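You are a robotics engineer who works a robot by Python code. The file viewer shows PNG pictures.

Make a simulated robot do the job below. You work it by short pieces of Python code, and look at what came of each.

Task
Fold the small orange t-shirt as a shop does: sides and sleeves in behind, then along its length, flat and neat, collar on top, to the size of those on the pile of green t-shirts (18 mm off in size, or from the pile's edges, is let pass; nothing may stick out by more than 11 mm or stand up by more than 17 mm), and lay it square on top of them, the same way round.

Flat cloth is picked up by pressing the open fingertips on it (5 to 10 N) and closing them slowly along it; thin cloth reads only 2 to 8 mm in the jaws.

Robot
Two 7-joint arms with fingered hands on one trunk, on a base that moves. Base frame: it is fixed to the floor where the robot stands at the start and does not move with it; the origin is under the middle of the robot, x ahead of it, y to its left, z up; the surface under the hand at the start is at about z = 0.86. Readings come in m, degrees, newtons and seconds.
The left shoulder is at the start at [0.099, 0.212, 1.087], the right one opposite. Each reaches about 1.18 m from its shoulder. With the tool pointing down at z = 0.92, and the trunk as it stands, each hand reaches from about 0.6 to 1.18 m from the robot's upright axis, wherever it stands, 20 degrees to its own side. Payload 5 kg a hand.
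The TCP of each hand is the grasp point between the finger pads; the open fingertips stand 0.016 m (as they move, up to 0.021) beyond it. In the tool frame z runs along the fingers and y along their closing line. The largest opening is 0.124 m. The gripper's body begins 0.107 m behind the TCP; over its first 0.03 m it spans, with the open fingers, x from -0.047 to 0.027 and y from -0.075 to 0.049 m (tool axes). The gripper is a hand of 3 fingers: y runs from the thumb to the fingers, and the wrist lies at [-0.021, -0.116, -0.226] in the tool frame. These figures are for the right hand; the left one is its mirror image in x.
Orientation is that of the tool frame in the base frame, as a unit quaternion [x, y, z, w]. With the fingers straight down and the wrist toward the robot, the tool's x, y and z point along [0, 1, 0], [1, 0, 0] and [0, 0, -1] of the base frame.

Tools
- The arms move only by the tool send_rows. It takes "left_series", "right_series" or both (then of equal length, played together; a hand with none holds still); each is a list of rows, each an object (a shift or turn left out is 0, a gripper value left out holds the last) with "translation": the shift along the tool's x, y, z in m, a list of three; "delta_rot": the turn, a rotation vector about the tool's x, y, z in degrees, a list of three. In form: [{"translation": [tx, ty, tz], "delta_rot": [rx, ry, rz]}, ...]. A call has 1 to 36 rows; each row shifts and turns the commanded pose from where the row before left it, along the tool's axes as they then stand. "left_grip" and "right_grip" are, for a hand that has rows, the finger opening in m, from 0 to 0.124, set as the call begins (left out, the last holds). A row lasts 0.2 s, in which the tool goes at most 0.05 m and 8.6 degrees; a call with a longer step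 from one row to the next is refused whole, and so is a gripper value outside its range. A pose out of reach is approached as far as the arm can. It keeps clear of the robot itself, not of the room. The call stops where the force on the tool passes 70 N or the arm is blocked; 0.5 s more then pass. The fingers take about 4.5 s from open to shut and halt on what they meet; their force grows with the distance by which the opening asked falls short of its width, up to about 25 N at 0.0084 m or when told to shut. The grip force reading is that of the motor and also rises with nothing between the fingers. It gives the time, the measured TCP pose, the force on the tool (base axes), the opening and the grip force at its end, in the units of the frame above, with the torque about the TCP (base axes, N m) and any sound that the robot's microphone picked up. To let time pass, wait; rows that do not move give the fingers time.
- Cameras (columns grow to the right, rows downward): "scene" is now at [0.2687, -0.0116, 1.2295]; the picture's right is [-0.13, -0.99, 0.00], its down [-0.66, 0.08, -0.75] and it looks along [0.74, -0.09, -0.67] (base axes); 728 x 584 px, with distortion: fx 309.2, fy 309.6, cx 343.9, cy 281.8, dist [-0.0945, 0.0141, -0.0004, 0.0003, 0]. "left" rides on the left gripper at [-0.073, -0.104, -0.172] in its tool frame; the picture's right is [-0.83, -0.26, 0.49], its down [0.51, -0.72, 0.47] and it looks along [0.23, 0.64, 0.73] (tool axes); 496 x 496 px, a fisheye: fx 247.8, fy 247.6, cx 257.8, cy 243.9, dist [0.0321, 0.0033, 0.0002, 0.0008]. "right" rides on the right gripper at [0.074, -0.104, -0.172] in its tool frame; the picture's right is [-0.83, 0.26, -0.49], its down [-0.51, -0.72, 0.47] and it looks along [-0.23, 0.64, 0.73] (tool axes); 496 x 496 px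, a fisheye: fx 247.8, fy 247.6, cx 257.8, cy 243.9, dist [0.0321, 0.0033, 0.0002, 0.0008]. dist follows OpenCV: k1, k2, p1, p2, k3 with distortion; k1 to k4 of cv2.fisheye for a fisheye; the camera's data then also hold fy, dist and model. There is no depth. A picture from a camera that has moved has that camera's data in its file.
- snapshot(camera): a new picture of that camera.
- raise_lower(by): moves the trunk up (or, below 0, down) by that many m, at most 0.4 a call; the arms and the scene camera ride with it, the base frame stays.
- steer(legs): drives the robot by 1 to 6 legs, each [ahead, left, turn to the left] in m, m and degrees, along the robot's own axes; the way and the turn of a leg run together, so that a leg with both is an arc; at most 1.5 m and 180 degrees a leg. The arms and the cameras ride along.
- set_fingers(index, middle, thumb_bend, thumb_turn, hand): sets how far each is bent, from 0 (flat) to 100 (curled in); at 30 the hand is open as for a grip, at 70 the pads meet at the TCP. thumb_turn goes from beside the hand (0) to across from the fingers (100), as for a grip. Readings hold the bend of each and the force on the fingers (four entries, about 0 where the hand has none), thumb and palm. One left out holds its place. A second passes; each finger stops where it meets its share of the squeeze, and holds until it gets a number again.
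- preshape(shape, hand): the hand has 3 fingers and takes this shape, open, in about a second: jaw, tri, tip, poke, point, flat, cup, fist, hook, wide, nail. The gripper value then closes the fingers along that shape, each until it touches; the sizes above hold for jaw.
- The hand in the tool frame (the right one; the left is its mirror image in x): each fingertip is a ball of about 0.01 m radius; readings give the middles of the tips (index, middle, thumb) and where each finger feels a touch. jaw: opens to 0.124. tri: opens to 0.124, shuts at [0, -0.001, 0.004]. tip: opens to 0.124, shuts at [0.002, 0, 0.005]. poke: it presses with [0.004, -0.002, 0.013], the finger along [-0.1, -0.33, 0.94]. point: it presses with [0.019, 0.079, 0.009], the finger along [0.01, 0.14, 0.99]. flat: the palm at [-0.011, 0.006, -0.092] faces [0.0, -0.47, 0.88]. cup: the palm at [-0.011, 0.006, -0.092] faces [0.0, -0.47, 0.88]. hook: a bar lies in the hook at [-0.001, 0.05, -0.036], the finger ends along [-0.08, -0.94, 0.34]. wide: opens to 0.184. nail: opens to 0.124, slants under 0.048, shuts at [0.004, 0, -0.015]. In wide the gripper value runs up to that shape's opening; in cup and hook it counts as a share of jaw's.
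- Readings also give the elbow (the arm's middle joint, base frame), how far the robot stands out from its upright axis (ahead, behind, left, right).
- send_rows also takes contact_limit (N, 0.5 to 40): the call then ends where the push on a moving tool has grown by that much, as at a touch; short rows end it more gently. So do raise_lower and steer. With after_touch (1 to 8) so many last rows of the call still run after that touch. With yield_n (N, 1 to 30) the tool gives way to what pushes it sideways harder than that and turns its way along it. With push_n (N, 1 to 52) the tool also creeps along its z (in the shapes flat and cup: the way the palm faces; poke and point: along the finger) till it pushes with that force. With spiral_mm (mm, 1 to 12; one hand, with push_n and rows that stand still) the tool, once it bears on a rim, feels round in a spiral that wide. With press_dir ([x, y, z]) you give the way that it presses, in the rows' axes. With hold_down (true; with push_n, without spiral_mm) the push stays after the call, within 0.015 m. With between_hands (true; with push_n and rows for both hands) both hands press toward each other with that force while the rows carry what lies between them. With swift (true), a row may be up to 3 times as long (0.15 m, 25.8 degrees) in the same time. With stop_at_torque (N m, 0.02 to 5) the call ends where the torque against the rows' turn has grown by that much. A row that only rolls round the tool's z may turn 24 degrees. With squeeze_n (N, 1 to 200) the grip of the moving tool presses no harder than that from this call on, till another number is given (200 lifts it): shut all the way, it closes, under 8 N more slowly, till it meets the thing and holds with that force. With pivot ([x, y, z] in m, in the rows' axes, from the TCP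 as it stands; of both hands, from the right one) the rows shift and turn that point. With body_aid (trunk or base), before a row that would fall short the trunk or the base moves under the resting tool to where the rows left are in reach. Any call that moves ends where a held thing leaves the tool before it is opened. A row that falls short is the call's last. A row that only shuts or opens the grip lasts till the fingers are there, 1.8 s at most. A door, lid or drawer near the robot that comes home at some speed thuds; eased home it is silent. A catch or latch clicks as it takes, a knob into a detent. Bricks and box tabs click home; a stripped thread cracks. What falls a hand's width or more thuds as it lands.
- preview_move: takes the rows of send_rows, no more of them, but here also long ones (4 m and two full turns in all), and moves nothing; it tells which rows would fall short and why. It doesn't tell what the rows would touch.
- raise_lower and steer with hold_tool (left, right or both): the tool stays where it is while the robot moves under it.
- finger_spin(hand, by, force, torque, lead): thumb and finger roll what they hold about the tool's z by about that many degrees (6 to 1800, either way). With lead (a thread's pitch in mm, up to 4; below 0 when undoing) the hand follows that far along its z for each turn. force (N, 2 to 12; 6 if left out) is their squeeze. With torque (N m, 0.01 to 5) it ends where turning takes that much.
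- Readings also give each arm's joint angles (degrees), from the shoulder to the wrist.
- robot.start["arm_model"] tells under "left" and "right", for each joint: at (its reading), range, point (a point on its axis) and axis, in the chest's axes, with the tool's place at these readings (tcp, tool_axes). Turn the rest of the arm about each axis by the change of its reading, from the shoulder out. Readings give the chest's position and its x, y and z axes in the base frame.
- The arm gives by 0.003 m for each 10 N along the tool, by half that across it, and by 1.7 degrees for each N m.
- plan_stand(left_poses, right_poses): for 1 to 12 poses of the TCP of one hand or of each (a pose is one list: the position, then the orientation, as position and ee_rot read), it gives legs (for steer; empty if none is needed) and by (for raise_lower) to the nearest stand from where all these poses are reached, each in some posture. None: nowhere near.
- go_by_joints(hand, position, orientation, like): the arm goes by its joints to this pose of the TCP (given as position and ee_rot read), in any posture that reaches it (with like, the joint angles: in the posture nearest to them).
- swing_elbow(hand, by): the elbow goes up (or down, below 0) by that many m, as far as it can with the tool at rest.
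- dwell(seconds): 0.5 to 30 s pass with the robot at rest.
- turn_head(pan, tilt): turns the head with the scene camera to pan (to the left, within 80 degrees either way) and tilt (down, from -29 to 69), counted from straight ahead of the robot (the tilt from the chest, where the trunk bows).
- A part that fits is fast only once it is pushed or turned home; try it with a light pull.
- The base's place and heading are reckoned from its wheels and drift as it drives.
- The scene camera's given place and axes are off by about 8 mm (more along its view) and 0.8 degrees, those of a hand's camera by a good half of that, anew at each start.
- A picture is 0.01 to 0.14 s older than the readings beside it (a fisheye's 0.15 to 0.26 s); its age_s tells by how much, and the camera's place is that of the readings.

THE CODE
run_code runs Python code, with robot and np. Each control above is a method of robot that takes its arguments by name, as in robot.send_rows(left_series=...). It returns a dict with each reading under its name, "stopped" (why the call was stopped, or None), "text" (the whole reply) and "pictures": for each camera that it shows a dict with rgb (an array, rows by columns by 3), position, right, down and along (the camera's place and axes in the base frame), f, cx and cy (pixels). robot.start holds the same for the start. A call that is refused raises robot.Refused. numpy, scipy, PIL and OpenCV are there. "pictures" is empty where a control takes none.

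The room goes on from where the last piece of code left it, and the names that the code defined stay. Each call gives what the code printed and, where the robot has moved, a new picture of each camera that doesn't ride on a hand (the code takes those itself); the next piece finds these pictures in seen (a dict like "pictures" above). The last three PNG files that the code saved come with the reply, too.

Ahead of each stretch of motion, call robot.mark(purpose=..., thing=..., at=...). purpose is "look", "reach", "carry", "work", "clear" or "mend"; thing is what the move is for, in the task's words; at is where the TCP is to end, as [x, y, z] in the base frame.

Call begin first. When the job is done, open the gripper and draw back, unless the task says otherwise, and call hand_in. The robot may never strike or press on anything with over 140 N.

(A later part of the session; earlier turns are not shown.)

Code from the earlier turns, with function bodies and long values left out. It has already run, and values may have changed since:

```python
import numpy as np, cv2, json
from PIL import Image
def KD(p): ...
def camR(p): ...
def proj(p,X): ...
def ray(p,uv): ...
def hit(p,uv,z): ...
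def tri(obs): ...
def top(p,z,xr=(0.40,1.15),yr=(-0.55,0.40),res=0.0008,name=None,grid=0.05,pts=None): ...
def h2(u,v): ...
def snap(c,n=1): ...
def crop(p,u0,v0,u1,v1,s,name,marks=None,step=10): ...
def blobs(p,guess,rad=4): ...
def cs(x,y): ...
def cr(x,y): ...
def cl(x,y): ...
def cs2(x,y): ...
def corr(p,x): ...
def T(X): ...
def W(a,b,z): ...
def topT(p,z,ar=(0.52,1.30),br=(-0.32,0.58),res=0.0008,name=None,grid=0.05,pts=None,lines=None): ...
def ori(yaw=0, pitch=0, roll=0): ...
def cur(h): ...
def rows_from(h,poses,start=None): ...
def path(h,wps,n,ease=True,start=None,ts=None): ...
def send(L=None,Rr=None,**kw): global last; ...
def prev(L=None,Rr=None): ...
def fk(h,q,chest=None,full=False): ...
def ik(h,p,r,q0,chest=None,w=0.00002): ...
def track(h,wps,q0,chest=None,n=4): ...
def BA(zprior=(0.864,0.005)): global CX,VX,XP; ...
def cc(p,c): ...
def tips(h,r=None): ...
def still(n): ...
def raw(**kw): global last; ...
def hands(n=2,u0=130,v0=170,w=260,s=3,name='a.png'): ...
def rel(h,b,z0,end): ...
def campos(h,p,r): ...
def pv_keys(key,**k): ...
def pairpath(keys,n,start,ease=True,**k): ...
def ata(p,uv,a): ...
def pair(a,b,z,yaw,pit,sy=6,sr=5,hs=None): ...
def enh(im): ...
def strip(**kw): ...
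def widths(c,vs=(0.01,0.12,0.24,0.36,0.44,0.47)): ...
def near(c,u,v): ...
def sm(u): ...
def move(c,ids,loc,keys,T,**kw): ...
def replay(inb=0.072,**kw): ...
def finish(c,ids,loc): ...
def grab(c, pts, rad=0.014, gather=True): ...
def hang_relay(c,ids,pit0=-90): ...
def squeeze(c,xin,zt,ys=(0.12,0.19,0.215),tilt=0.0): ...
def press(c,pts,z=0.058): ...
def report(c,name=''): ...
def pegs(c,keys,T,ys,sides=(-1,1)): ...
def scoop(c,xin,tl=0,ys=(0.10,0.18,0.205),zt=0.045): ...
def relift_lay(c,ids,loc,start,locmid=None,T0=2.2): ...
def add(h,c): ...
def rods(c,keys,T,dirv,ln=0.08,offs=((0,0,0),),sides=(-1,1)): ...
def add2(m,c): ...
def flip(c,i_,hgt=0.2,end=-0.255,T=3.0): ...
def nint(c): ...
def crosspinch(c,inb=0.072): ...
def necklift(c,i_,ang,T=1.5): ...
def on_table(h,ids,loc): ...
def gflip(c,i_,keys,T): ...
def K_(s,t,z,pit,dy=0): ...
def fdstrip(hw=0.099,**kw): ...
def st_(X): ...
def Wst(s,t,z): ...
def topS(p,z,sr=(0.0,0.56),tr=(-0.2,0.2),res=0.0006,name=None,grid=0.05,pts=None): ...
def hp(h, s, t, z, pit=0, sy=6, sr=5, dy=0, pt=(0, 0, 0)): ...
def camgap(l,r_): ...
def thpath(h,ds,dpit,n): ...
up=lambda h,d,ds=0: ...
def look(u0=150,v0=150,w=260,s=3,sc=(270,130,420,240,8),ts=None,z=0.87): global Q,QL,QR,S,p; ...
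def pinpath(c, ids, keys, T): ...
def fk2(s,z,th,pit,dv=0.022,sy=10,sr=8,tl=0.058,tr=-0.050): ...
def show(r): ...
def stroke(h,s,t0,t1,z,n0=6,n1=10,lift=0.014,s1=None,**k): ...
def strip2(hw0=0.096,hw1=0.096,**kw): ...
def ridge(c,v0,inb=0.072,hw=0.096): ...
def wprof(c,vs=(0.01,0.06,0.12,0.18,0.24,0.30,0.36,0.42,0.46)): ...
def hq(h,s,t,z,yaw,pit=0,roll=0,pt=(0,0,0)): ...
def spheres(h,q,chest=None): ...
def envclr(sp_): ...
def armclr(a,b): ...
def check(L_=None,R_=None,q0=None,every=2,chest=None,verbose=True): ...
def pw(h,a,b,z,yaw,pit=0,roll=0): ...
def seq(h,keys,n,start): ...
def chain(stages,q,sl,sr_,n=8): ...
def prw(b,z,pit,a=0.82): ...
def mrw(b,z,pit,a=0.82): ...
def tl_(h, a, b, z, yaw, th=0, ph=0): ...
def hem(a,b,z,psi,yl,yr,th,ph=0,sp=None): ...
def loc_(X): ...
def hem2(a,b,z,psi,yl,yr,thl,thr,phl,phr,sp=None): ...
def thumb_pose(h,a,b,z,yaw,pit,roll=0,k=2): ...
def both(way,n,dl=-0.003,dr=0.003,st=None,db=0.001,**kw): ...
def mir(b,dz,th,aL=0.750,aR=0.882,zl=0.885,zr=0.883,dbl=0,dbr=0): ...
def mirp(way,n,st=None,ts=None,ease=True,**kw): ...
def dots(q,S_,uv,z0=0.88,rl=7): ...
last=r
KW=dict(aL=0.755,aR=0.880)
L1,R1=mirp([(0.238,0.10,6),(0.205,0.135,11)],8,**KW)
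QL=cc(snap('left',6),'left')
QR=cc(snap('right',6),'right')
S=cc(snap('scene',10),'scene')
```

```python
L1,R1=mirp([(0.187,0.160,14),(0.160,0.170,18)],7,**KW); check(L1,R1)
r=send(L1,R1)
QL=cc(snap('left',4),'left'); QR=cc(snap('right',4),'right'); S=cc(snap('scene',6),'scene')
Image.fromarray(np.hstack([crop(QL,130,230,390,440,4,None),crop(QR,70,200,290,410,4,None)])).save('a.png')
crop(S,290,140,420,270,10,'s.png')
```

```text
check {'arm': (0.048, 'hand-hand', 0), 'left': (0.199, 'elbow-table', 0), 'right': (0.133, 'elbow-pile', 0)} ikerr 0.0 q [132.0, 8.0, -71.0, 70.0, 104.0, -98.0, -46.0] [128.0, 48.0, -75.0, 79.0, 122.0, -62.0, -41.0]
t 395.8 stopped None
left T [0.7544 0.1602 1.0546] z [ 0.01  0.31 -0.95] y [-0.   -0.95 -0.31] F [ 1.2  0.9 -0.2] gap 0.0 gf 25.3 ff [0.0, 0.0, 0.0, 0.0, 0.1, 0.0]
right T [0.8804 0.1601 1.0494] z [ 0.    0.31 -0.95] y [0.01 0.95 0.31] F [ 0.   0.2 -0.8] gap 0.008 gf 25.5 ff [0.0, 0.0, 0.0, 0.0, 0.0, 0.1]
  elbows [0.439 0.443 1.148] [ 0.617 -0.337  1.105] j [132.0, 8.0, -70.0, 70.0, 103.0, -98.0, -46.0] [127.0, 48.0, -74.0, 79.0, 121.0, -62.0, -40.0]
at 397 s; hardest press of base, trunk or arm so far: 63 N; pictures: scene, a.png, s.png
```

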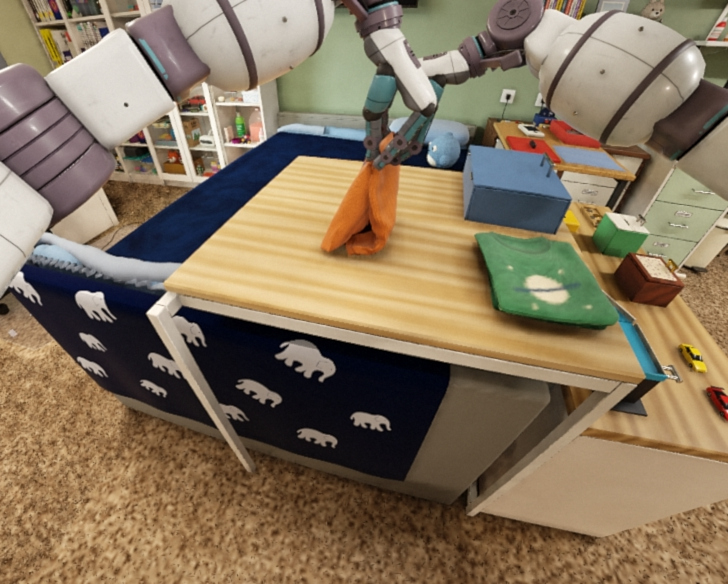

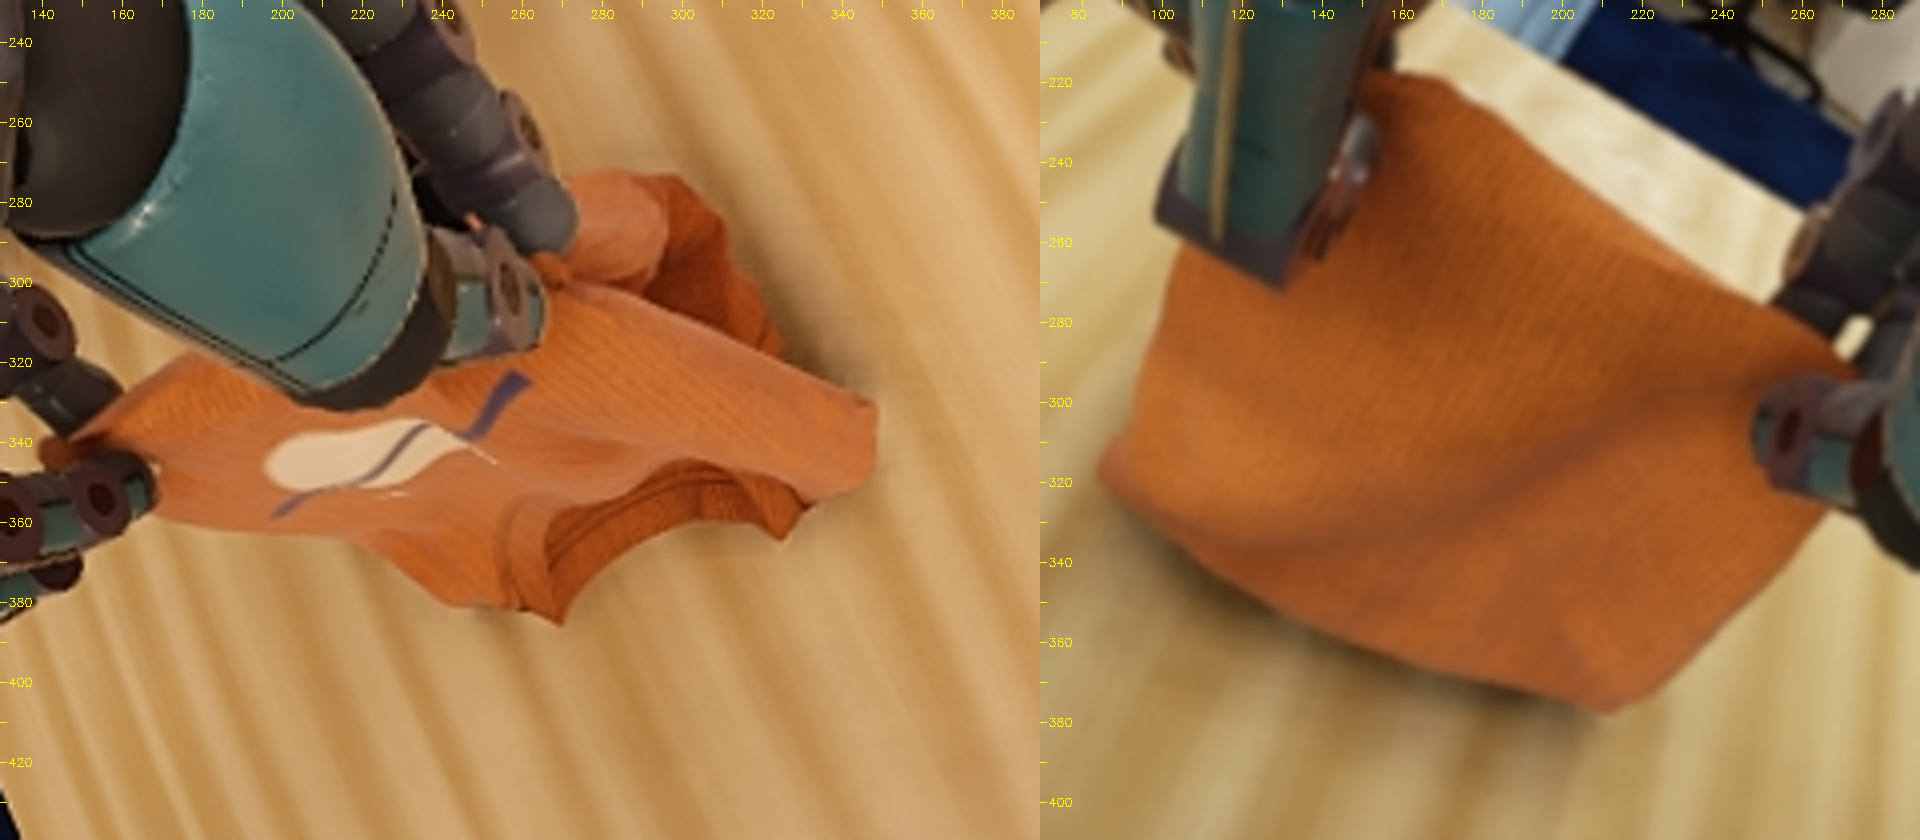

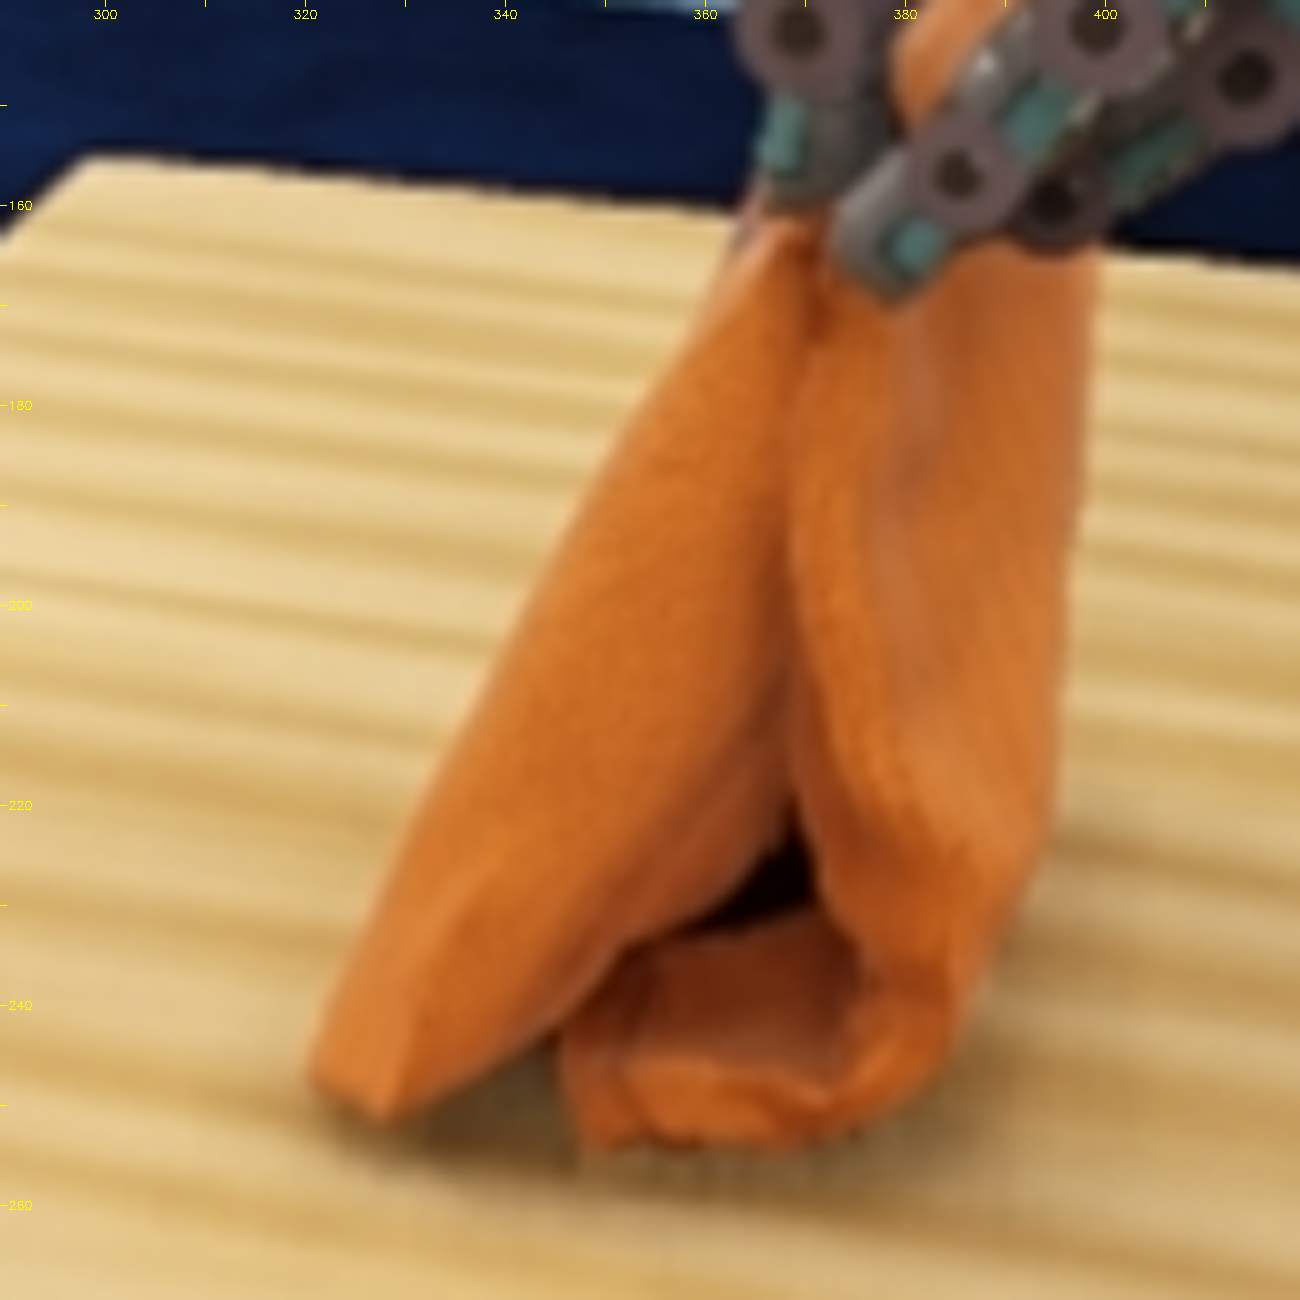

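```python
print([T(x).round(3).tolist() for x in hit(S,[(347,254),(328,251.5),(370,254)],0.867)],[T(x).round(3).tolist() for x in hit(QL,[(349,331),(325,365),(270,386),(240,381),(324,318)],0.868)])
L1,R1=mirp([(0.155,0.135,16),(0.128,0.10,14)],8,**KW); check(L1,R1)
robot.mark(purpose='work',thing='orange t-shirt: fold it in half, the lower half behind',at=W(0.755,0.095,0.905).tolist())
r=send(L1,R1)
QL=cc(snap('left',4),'left'); QR=cc(snap('right',4),'right'); S=cc(snap('scene',6),'scene')
Image.fromarray(np.hstack([crop(QL,130,230,390,470,4,None),crop(QR,70,200,290,440,4,None)])).save('a.png')
crop(S,290,150,430,280,9,'s.png')
```

```text
[[0.734, 0.208, 0.867], [0.733, 0.247, 0.867], [0.746, 0.164, 0.867]] [[0.718, 0.24, 0.868], [0.772, 0.271, 0.868], [0.867, 0.269, 0.868], [0.914, 0.244, 0.868], [0.742, 0.206, 0.868]]
check {'arm': (0.048, 'hand-hand', 7), 'left': (0.174, 'hand-pile', 7), 'right': (0.111, 'thumb-box', 7)} ikerr 0.0 q [126.0, 8.0, -71.0, 74.0, 101.0, -92.0, -44.0] [124.0, 51.0, -76.0, 82.0, 120.0, -62.0, -43.0]
t 398.6 stopped None
left T [0.7547 0.1278 0.9853] z [-0.    0.24 -0.97] y [ 0.   -0.97 -0.24] F [1.  0.5 0.3] gap 0.0 gf 24.9 ff [0.0, 0.0, 0.0, 0.0, 0.0, 0.0]
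right T [0.8798 0.1279 0.9796] z [ 0.    0.24 -0.97] y [-0.    0.97  0.24] F [ 0.1  0.2 -0.6] gap 0.008 gf 25.4 ff [0.0, 0.0, 0.1, 0.0, 0.1, 0.0]
  elbows [0.443 0.444 1.1  ] [ 0.607 -0.36   1.086] j [126.0, 8.0, -72.0, 74.0, 101.0, -92.0, -44.0] [125.0, 51.0, -78.0, 82.0, 120.0, -61.0, -43.0]
at 400 s; hardest press of base, trunk or arm so far: 63 N; pictures: scene, a.png, s.png
```

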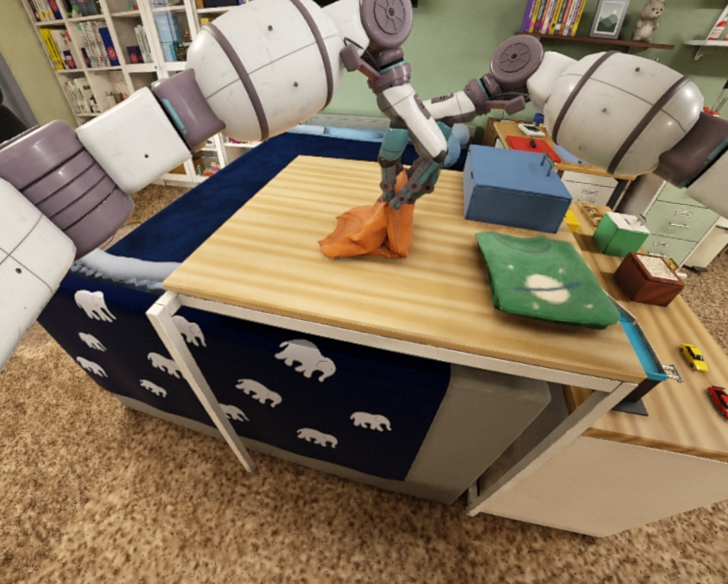

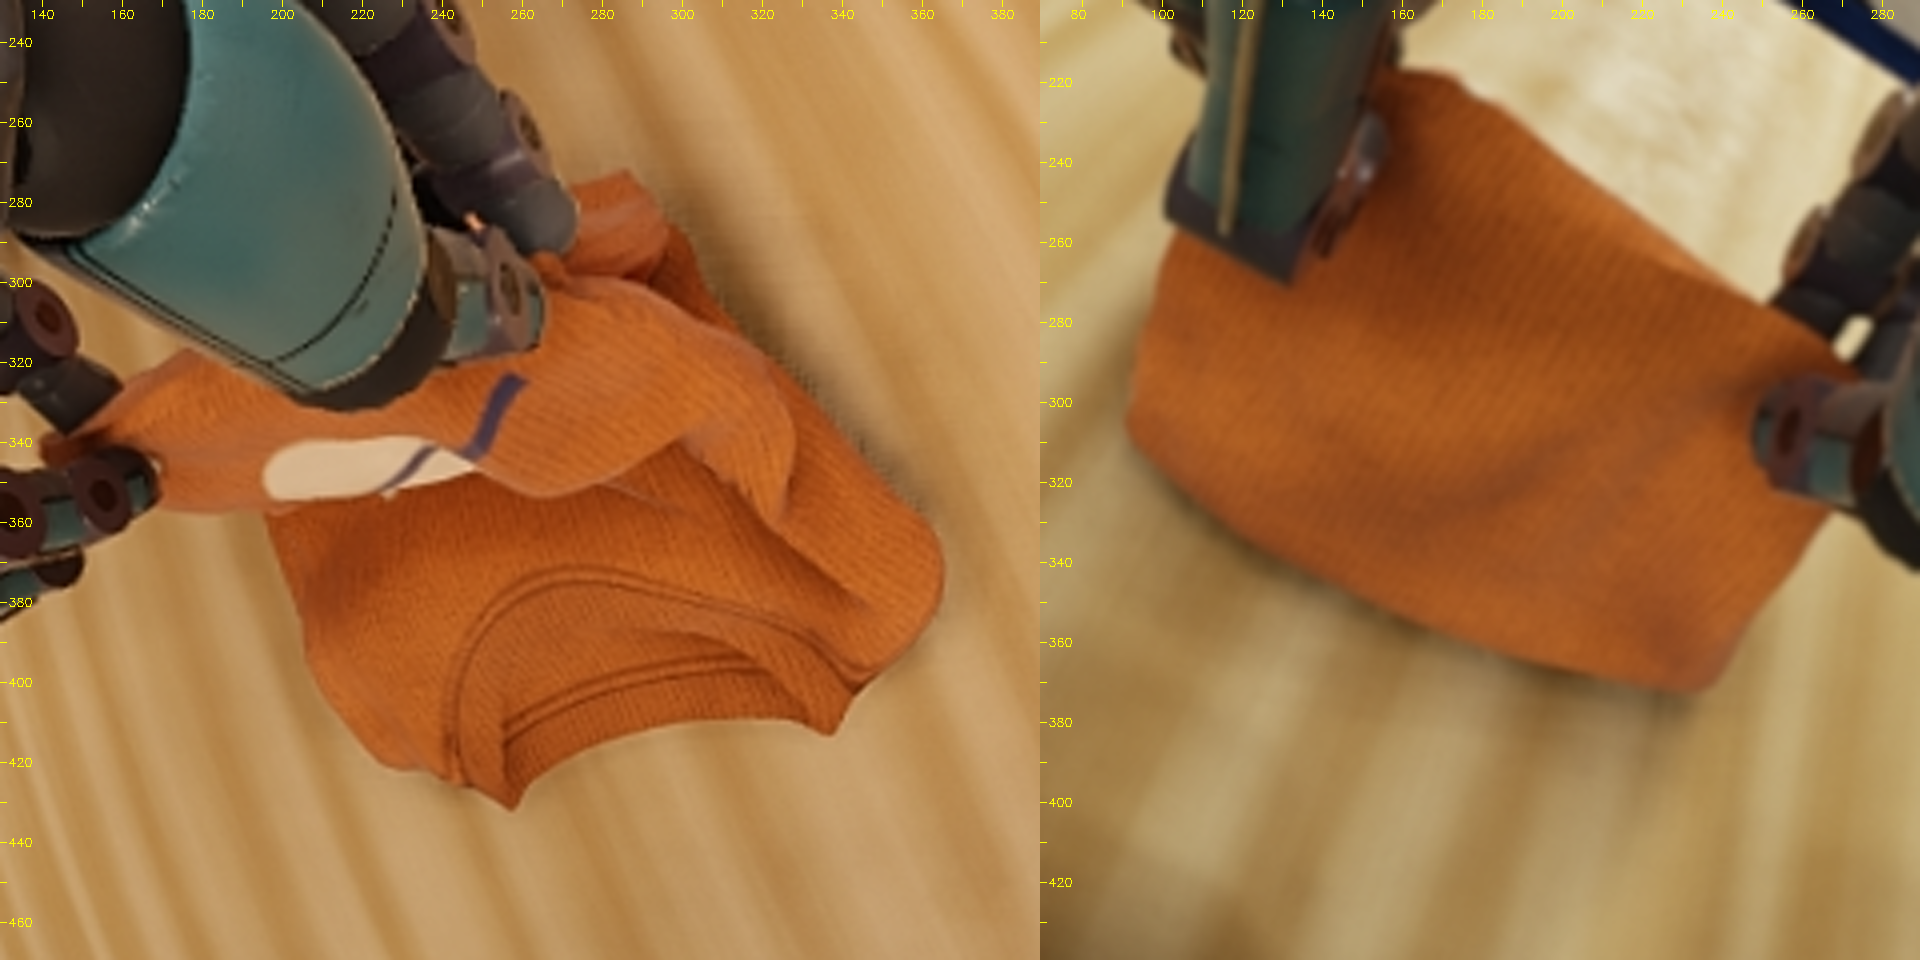

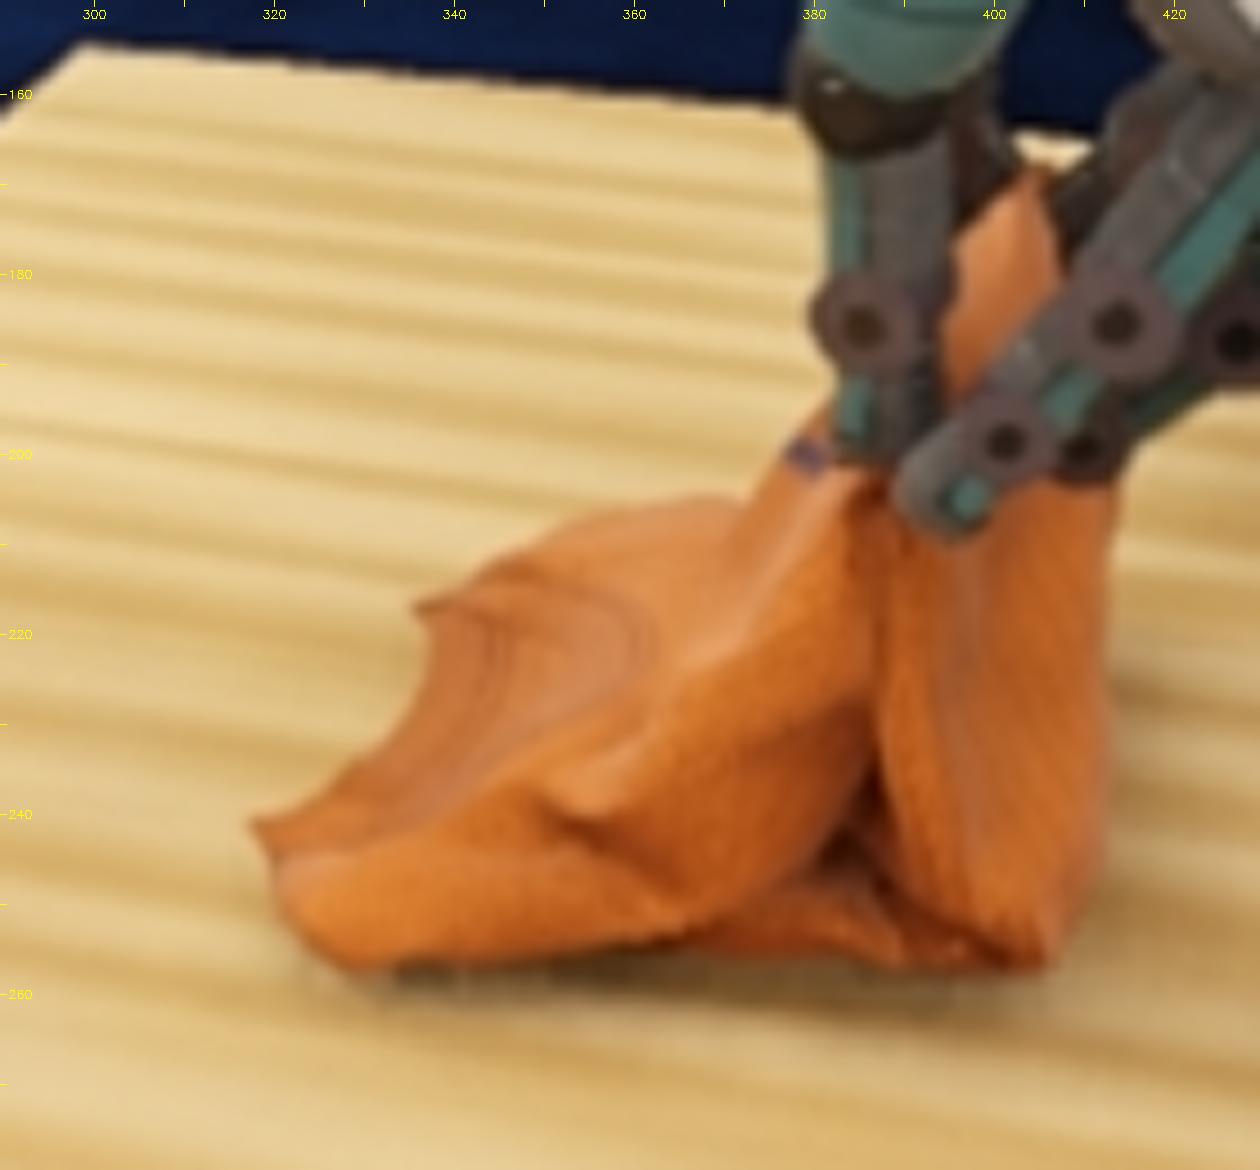

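```python
L1,R1=mirp([(0.095,0.075,16),(0.068,0.048,18),(0.053,0.030,17)],10,**KW); check(L1,R1)
robot.mark(purpose='work',thing='orange t-shirt: fold it in half, the lower half behind',at=[float(x) for x in L1[-1][0]])
r=send(L1,R1)
QL=cc(snap('left',4),'left'); QR=cc(snap('right',4),'right'); S=cc(snap('scene',6),'scene')
Image.fromarray(np.hstack([crop(QL,130,230,390,496,4,None),crop(QR,70,140,290,406,4,None)])).save('a.png')
crop(S,305,170,470,280,9,'s.png')
```

```text
check {'arm': (0.048, 'hand-hand', 0), 'left': (0.077, 'hand-pile', 9), 'right': (0.039, 'thumb-box', 9)} ikerr 0.0 q [124.0, 2.0, -76.0, 73.0, 97.0, -87.0, -41.0] [117.0, 59.0, -76.0, 84.0, 125.0, -58.0, -54.0]
t 402.4 stopped None
left T [0.7548 0.053  0.9152] z [-0.    0.29 -0.96] y [-0.   -0.96 -0.29] F [ 0.8  0.7 -0.1] gap 0.0 gf 24.7 ff [0.1, 0.1, 0.0, 0.0, 0.0, 0.0]
right T [0.8796 0.0517 0.909 ] z [ 0.    0.29 -0.96] y [-0.    0.96  0.29] F [-0.1  0.3 -0.3] gap 0.008 gf 24.5 ff [0.0, 0.0, 0.0, 0.0, 0.0, 0.0]
  elbows [0.463 0.396 1.073] [ 0.572 -0.42   1.049] j [124.0, 2.0, -76.0, 73.0, 97.0, -88.0, -41.0] [116.0, 59.0, -75.0, 84.0, 125.0, -58.0, -54.0]
at 403 s; hardest press of base, trunk or arm so far: 63 N; pictures: scene, a.png, s.png
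```

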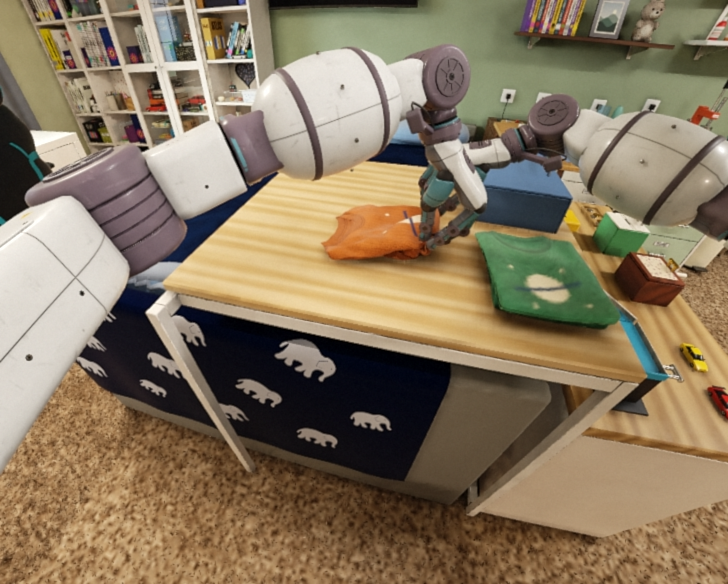

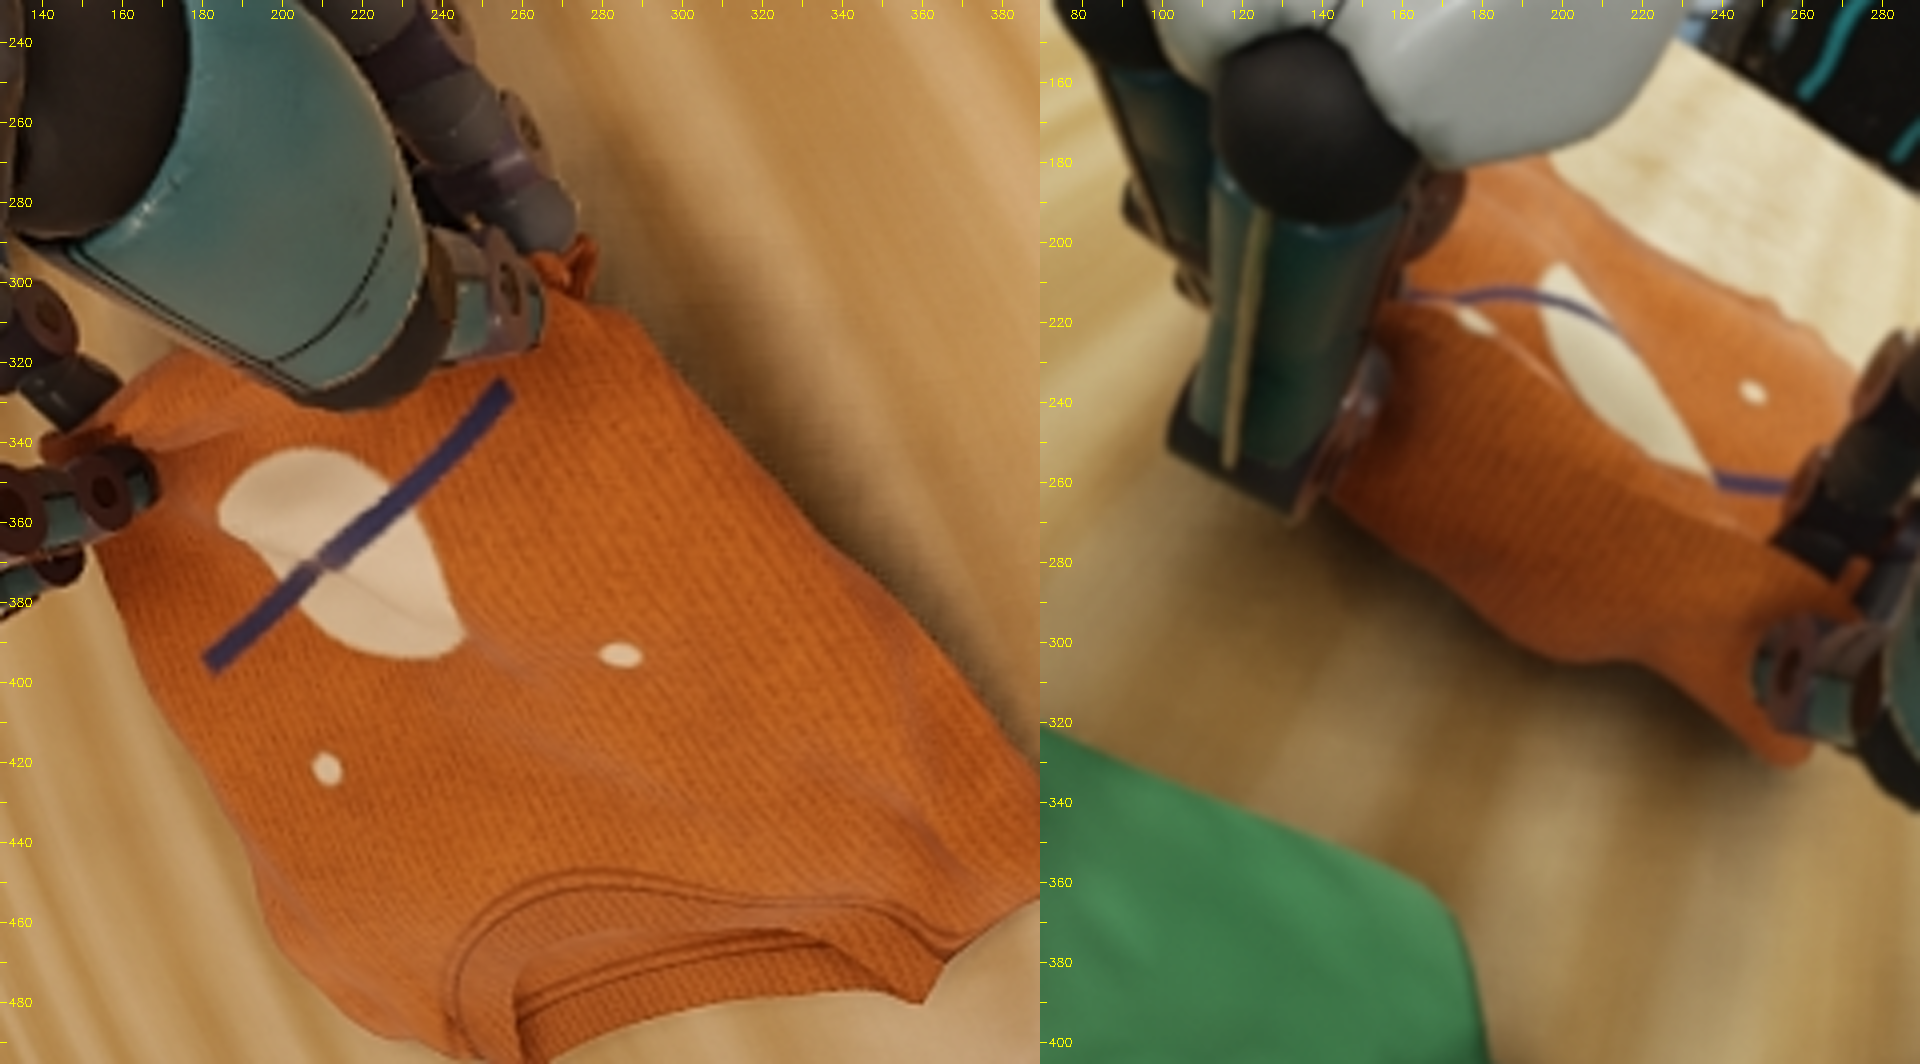

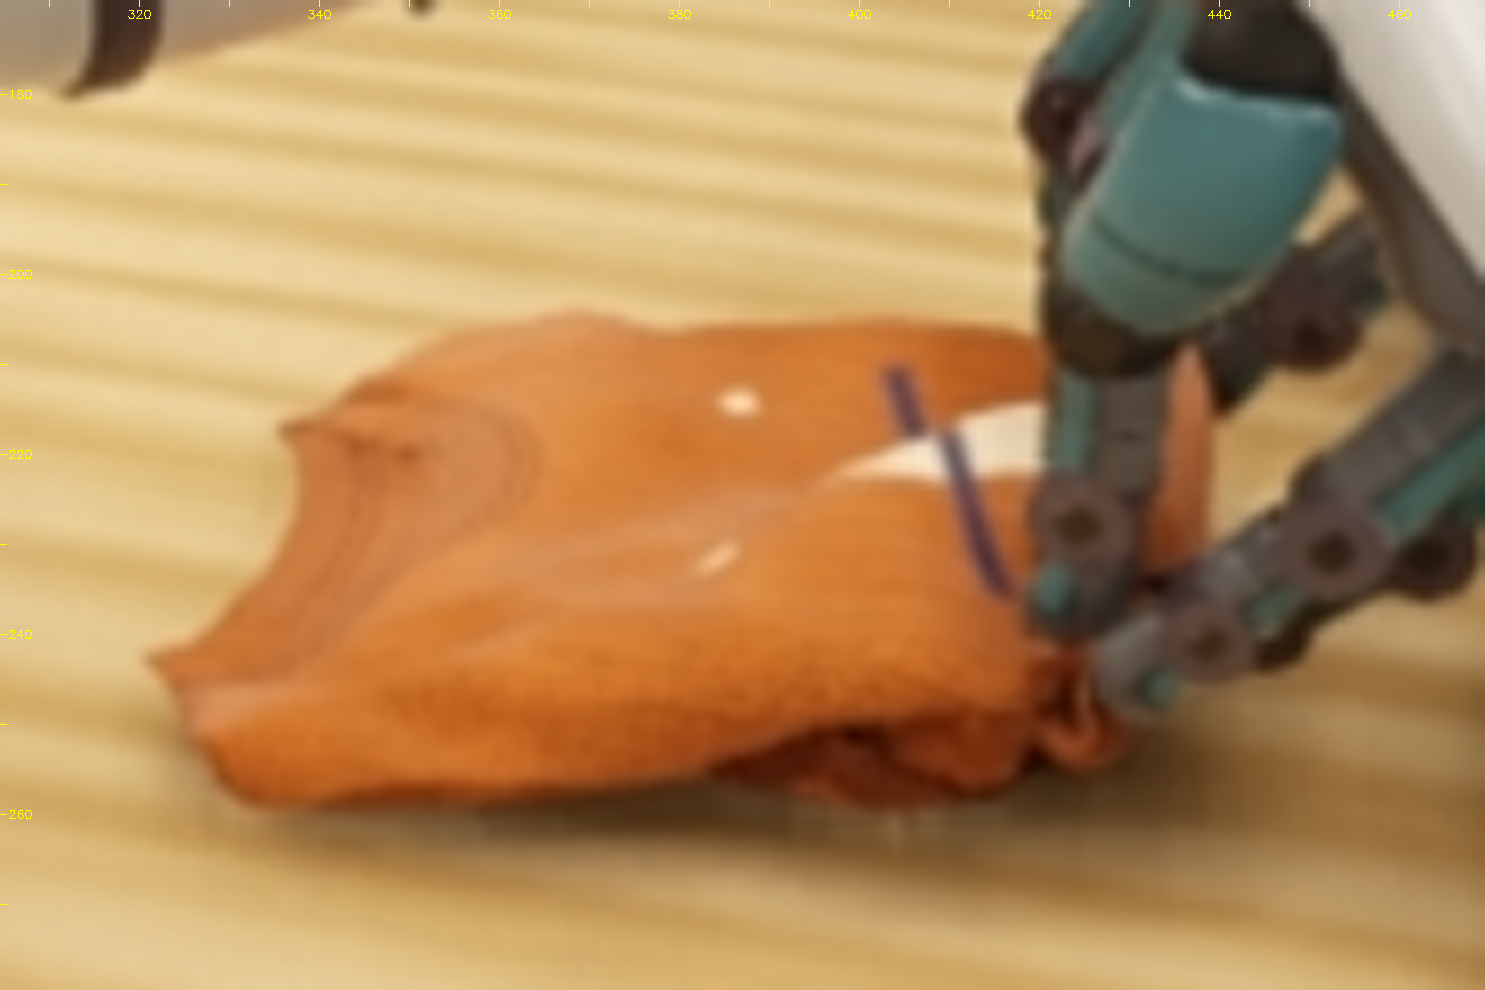

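```python
S0=S; QL0=QL
L1,R1=mirp([(0.031,0.028,17)],5,**KW); check(L1,R1)
r=send(L1,R1)
QL=cc(snap('left',4),'left'); QR=cc(snap('right',4),'right'); S=cc(snap('scene',8),'scene')
Image.fromarray(np.vstack([enh(crop(q,315,225,465,272,12,None)) for q in (S0,S)])).save('s.png')
Image.fromarray(np.hstack([crop(QL,130,230,400,496,4,None),crop(QR,70,140,290,406,4,None)])).save('a.png')
```

```text
check {'arm': (0.047, 'hand-hand', 0), 'left': (0.074, 'hand-pile', 4), 'right': (0.038, 'thumb-box', 4)} ikerr 0.0 q [124.0, -0.0, -76.0, 73.0, 96.0, -87.0, -40.0] [116.0, 61.0, -75.0, 84.0, 126.0, -59.0, -55.0]
t 404.3 stopped None
left T [0.755  0.0304 0.9135] z [-0.    0.29 -0.96] y [-0.   -0.96 -0.29] F [1.  0.7 0. ] gap 0.0 gf 25.2 ff [0.0, 0.1, 0.1, 0.0, 0.0, 0.0]
right T [0.8807 0.0317 0.9069] z [-0.    0.29 -0.96] y [-0.    0.96  0.29] F [ 0.3  0.9 -0.4] gap 0.008 gf 25.2 ff [0.0, 0.1, 0.1, 0.0, 0.2, 0.0]
  elbows [0.468 0.38  1.075] [ 0.566 -0.429  1.048] j [124.0, -0.0, -77.0, 72.0, 97.0, -87.0, -40.0] [116.0, 60.0, -74.0, 84.0, 126.0, -60.0, -55.0]
at 407 s; hardest press of base, trunk or arm so far: 63 N; pictures: scene, s.png, a.png
```

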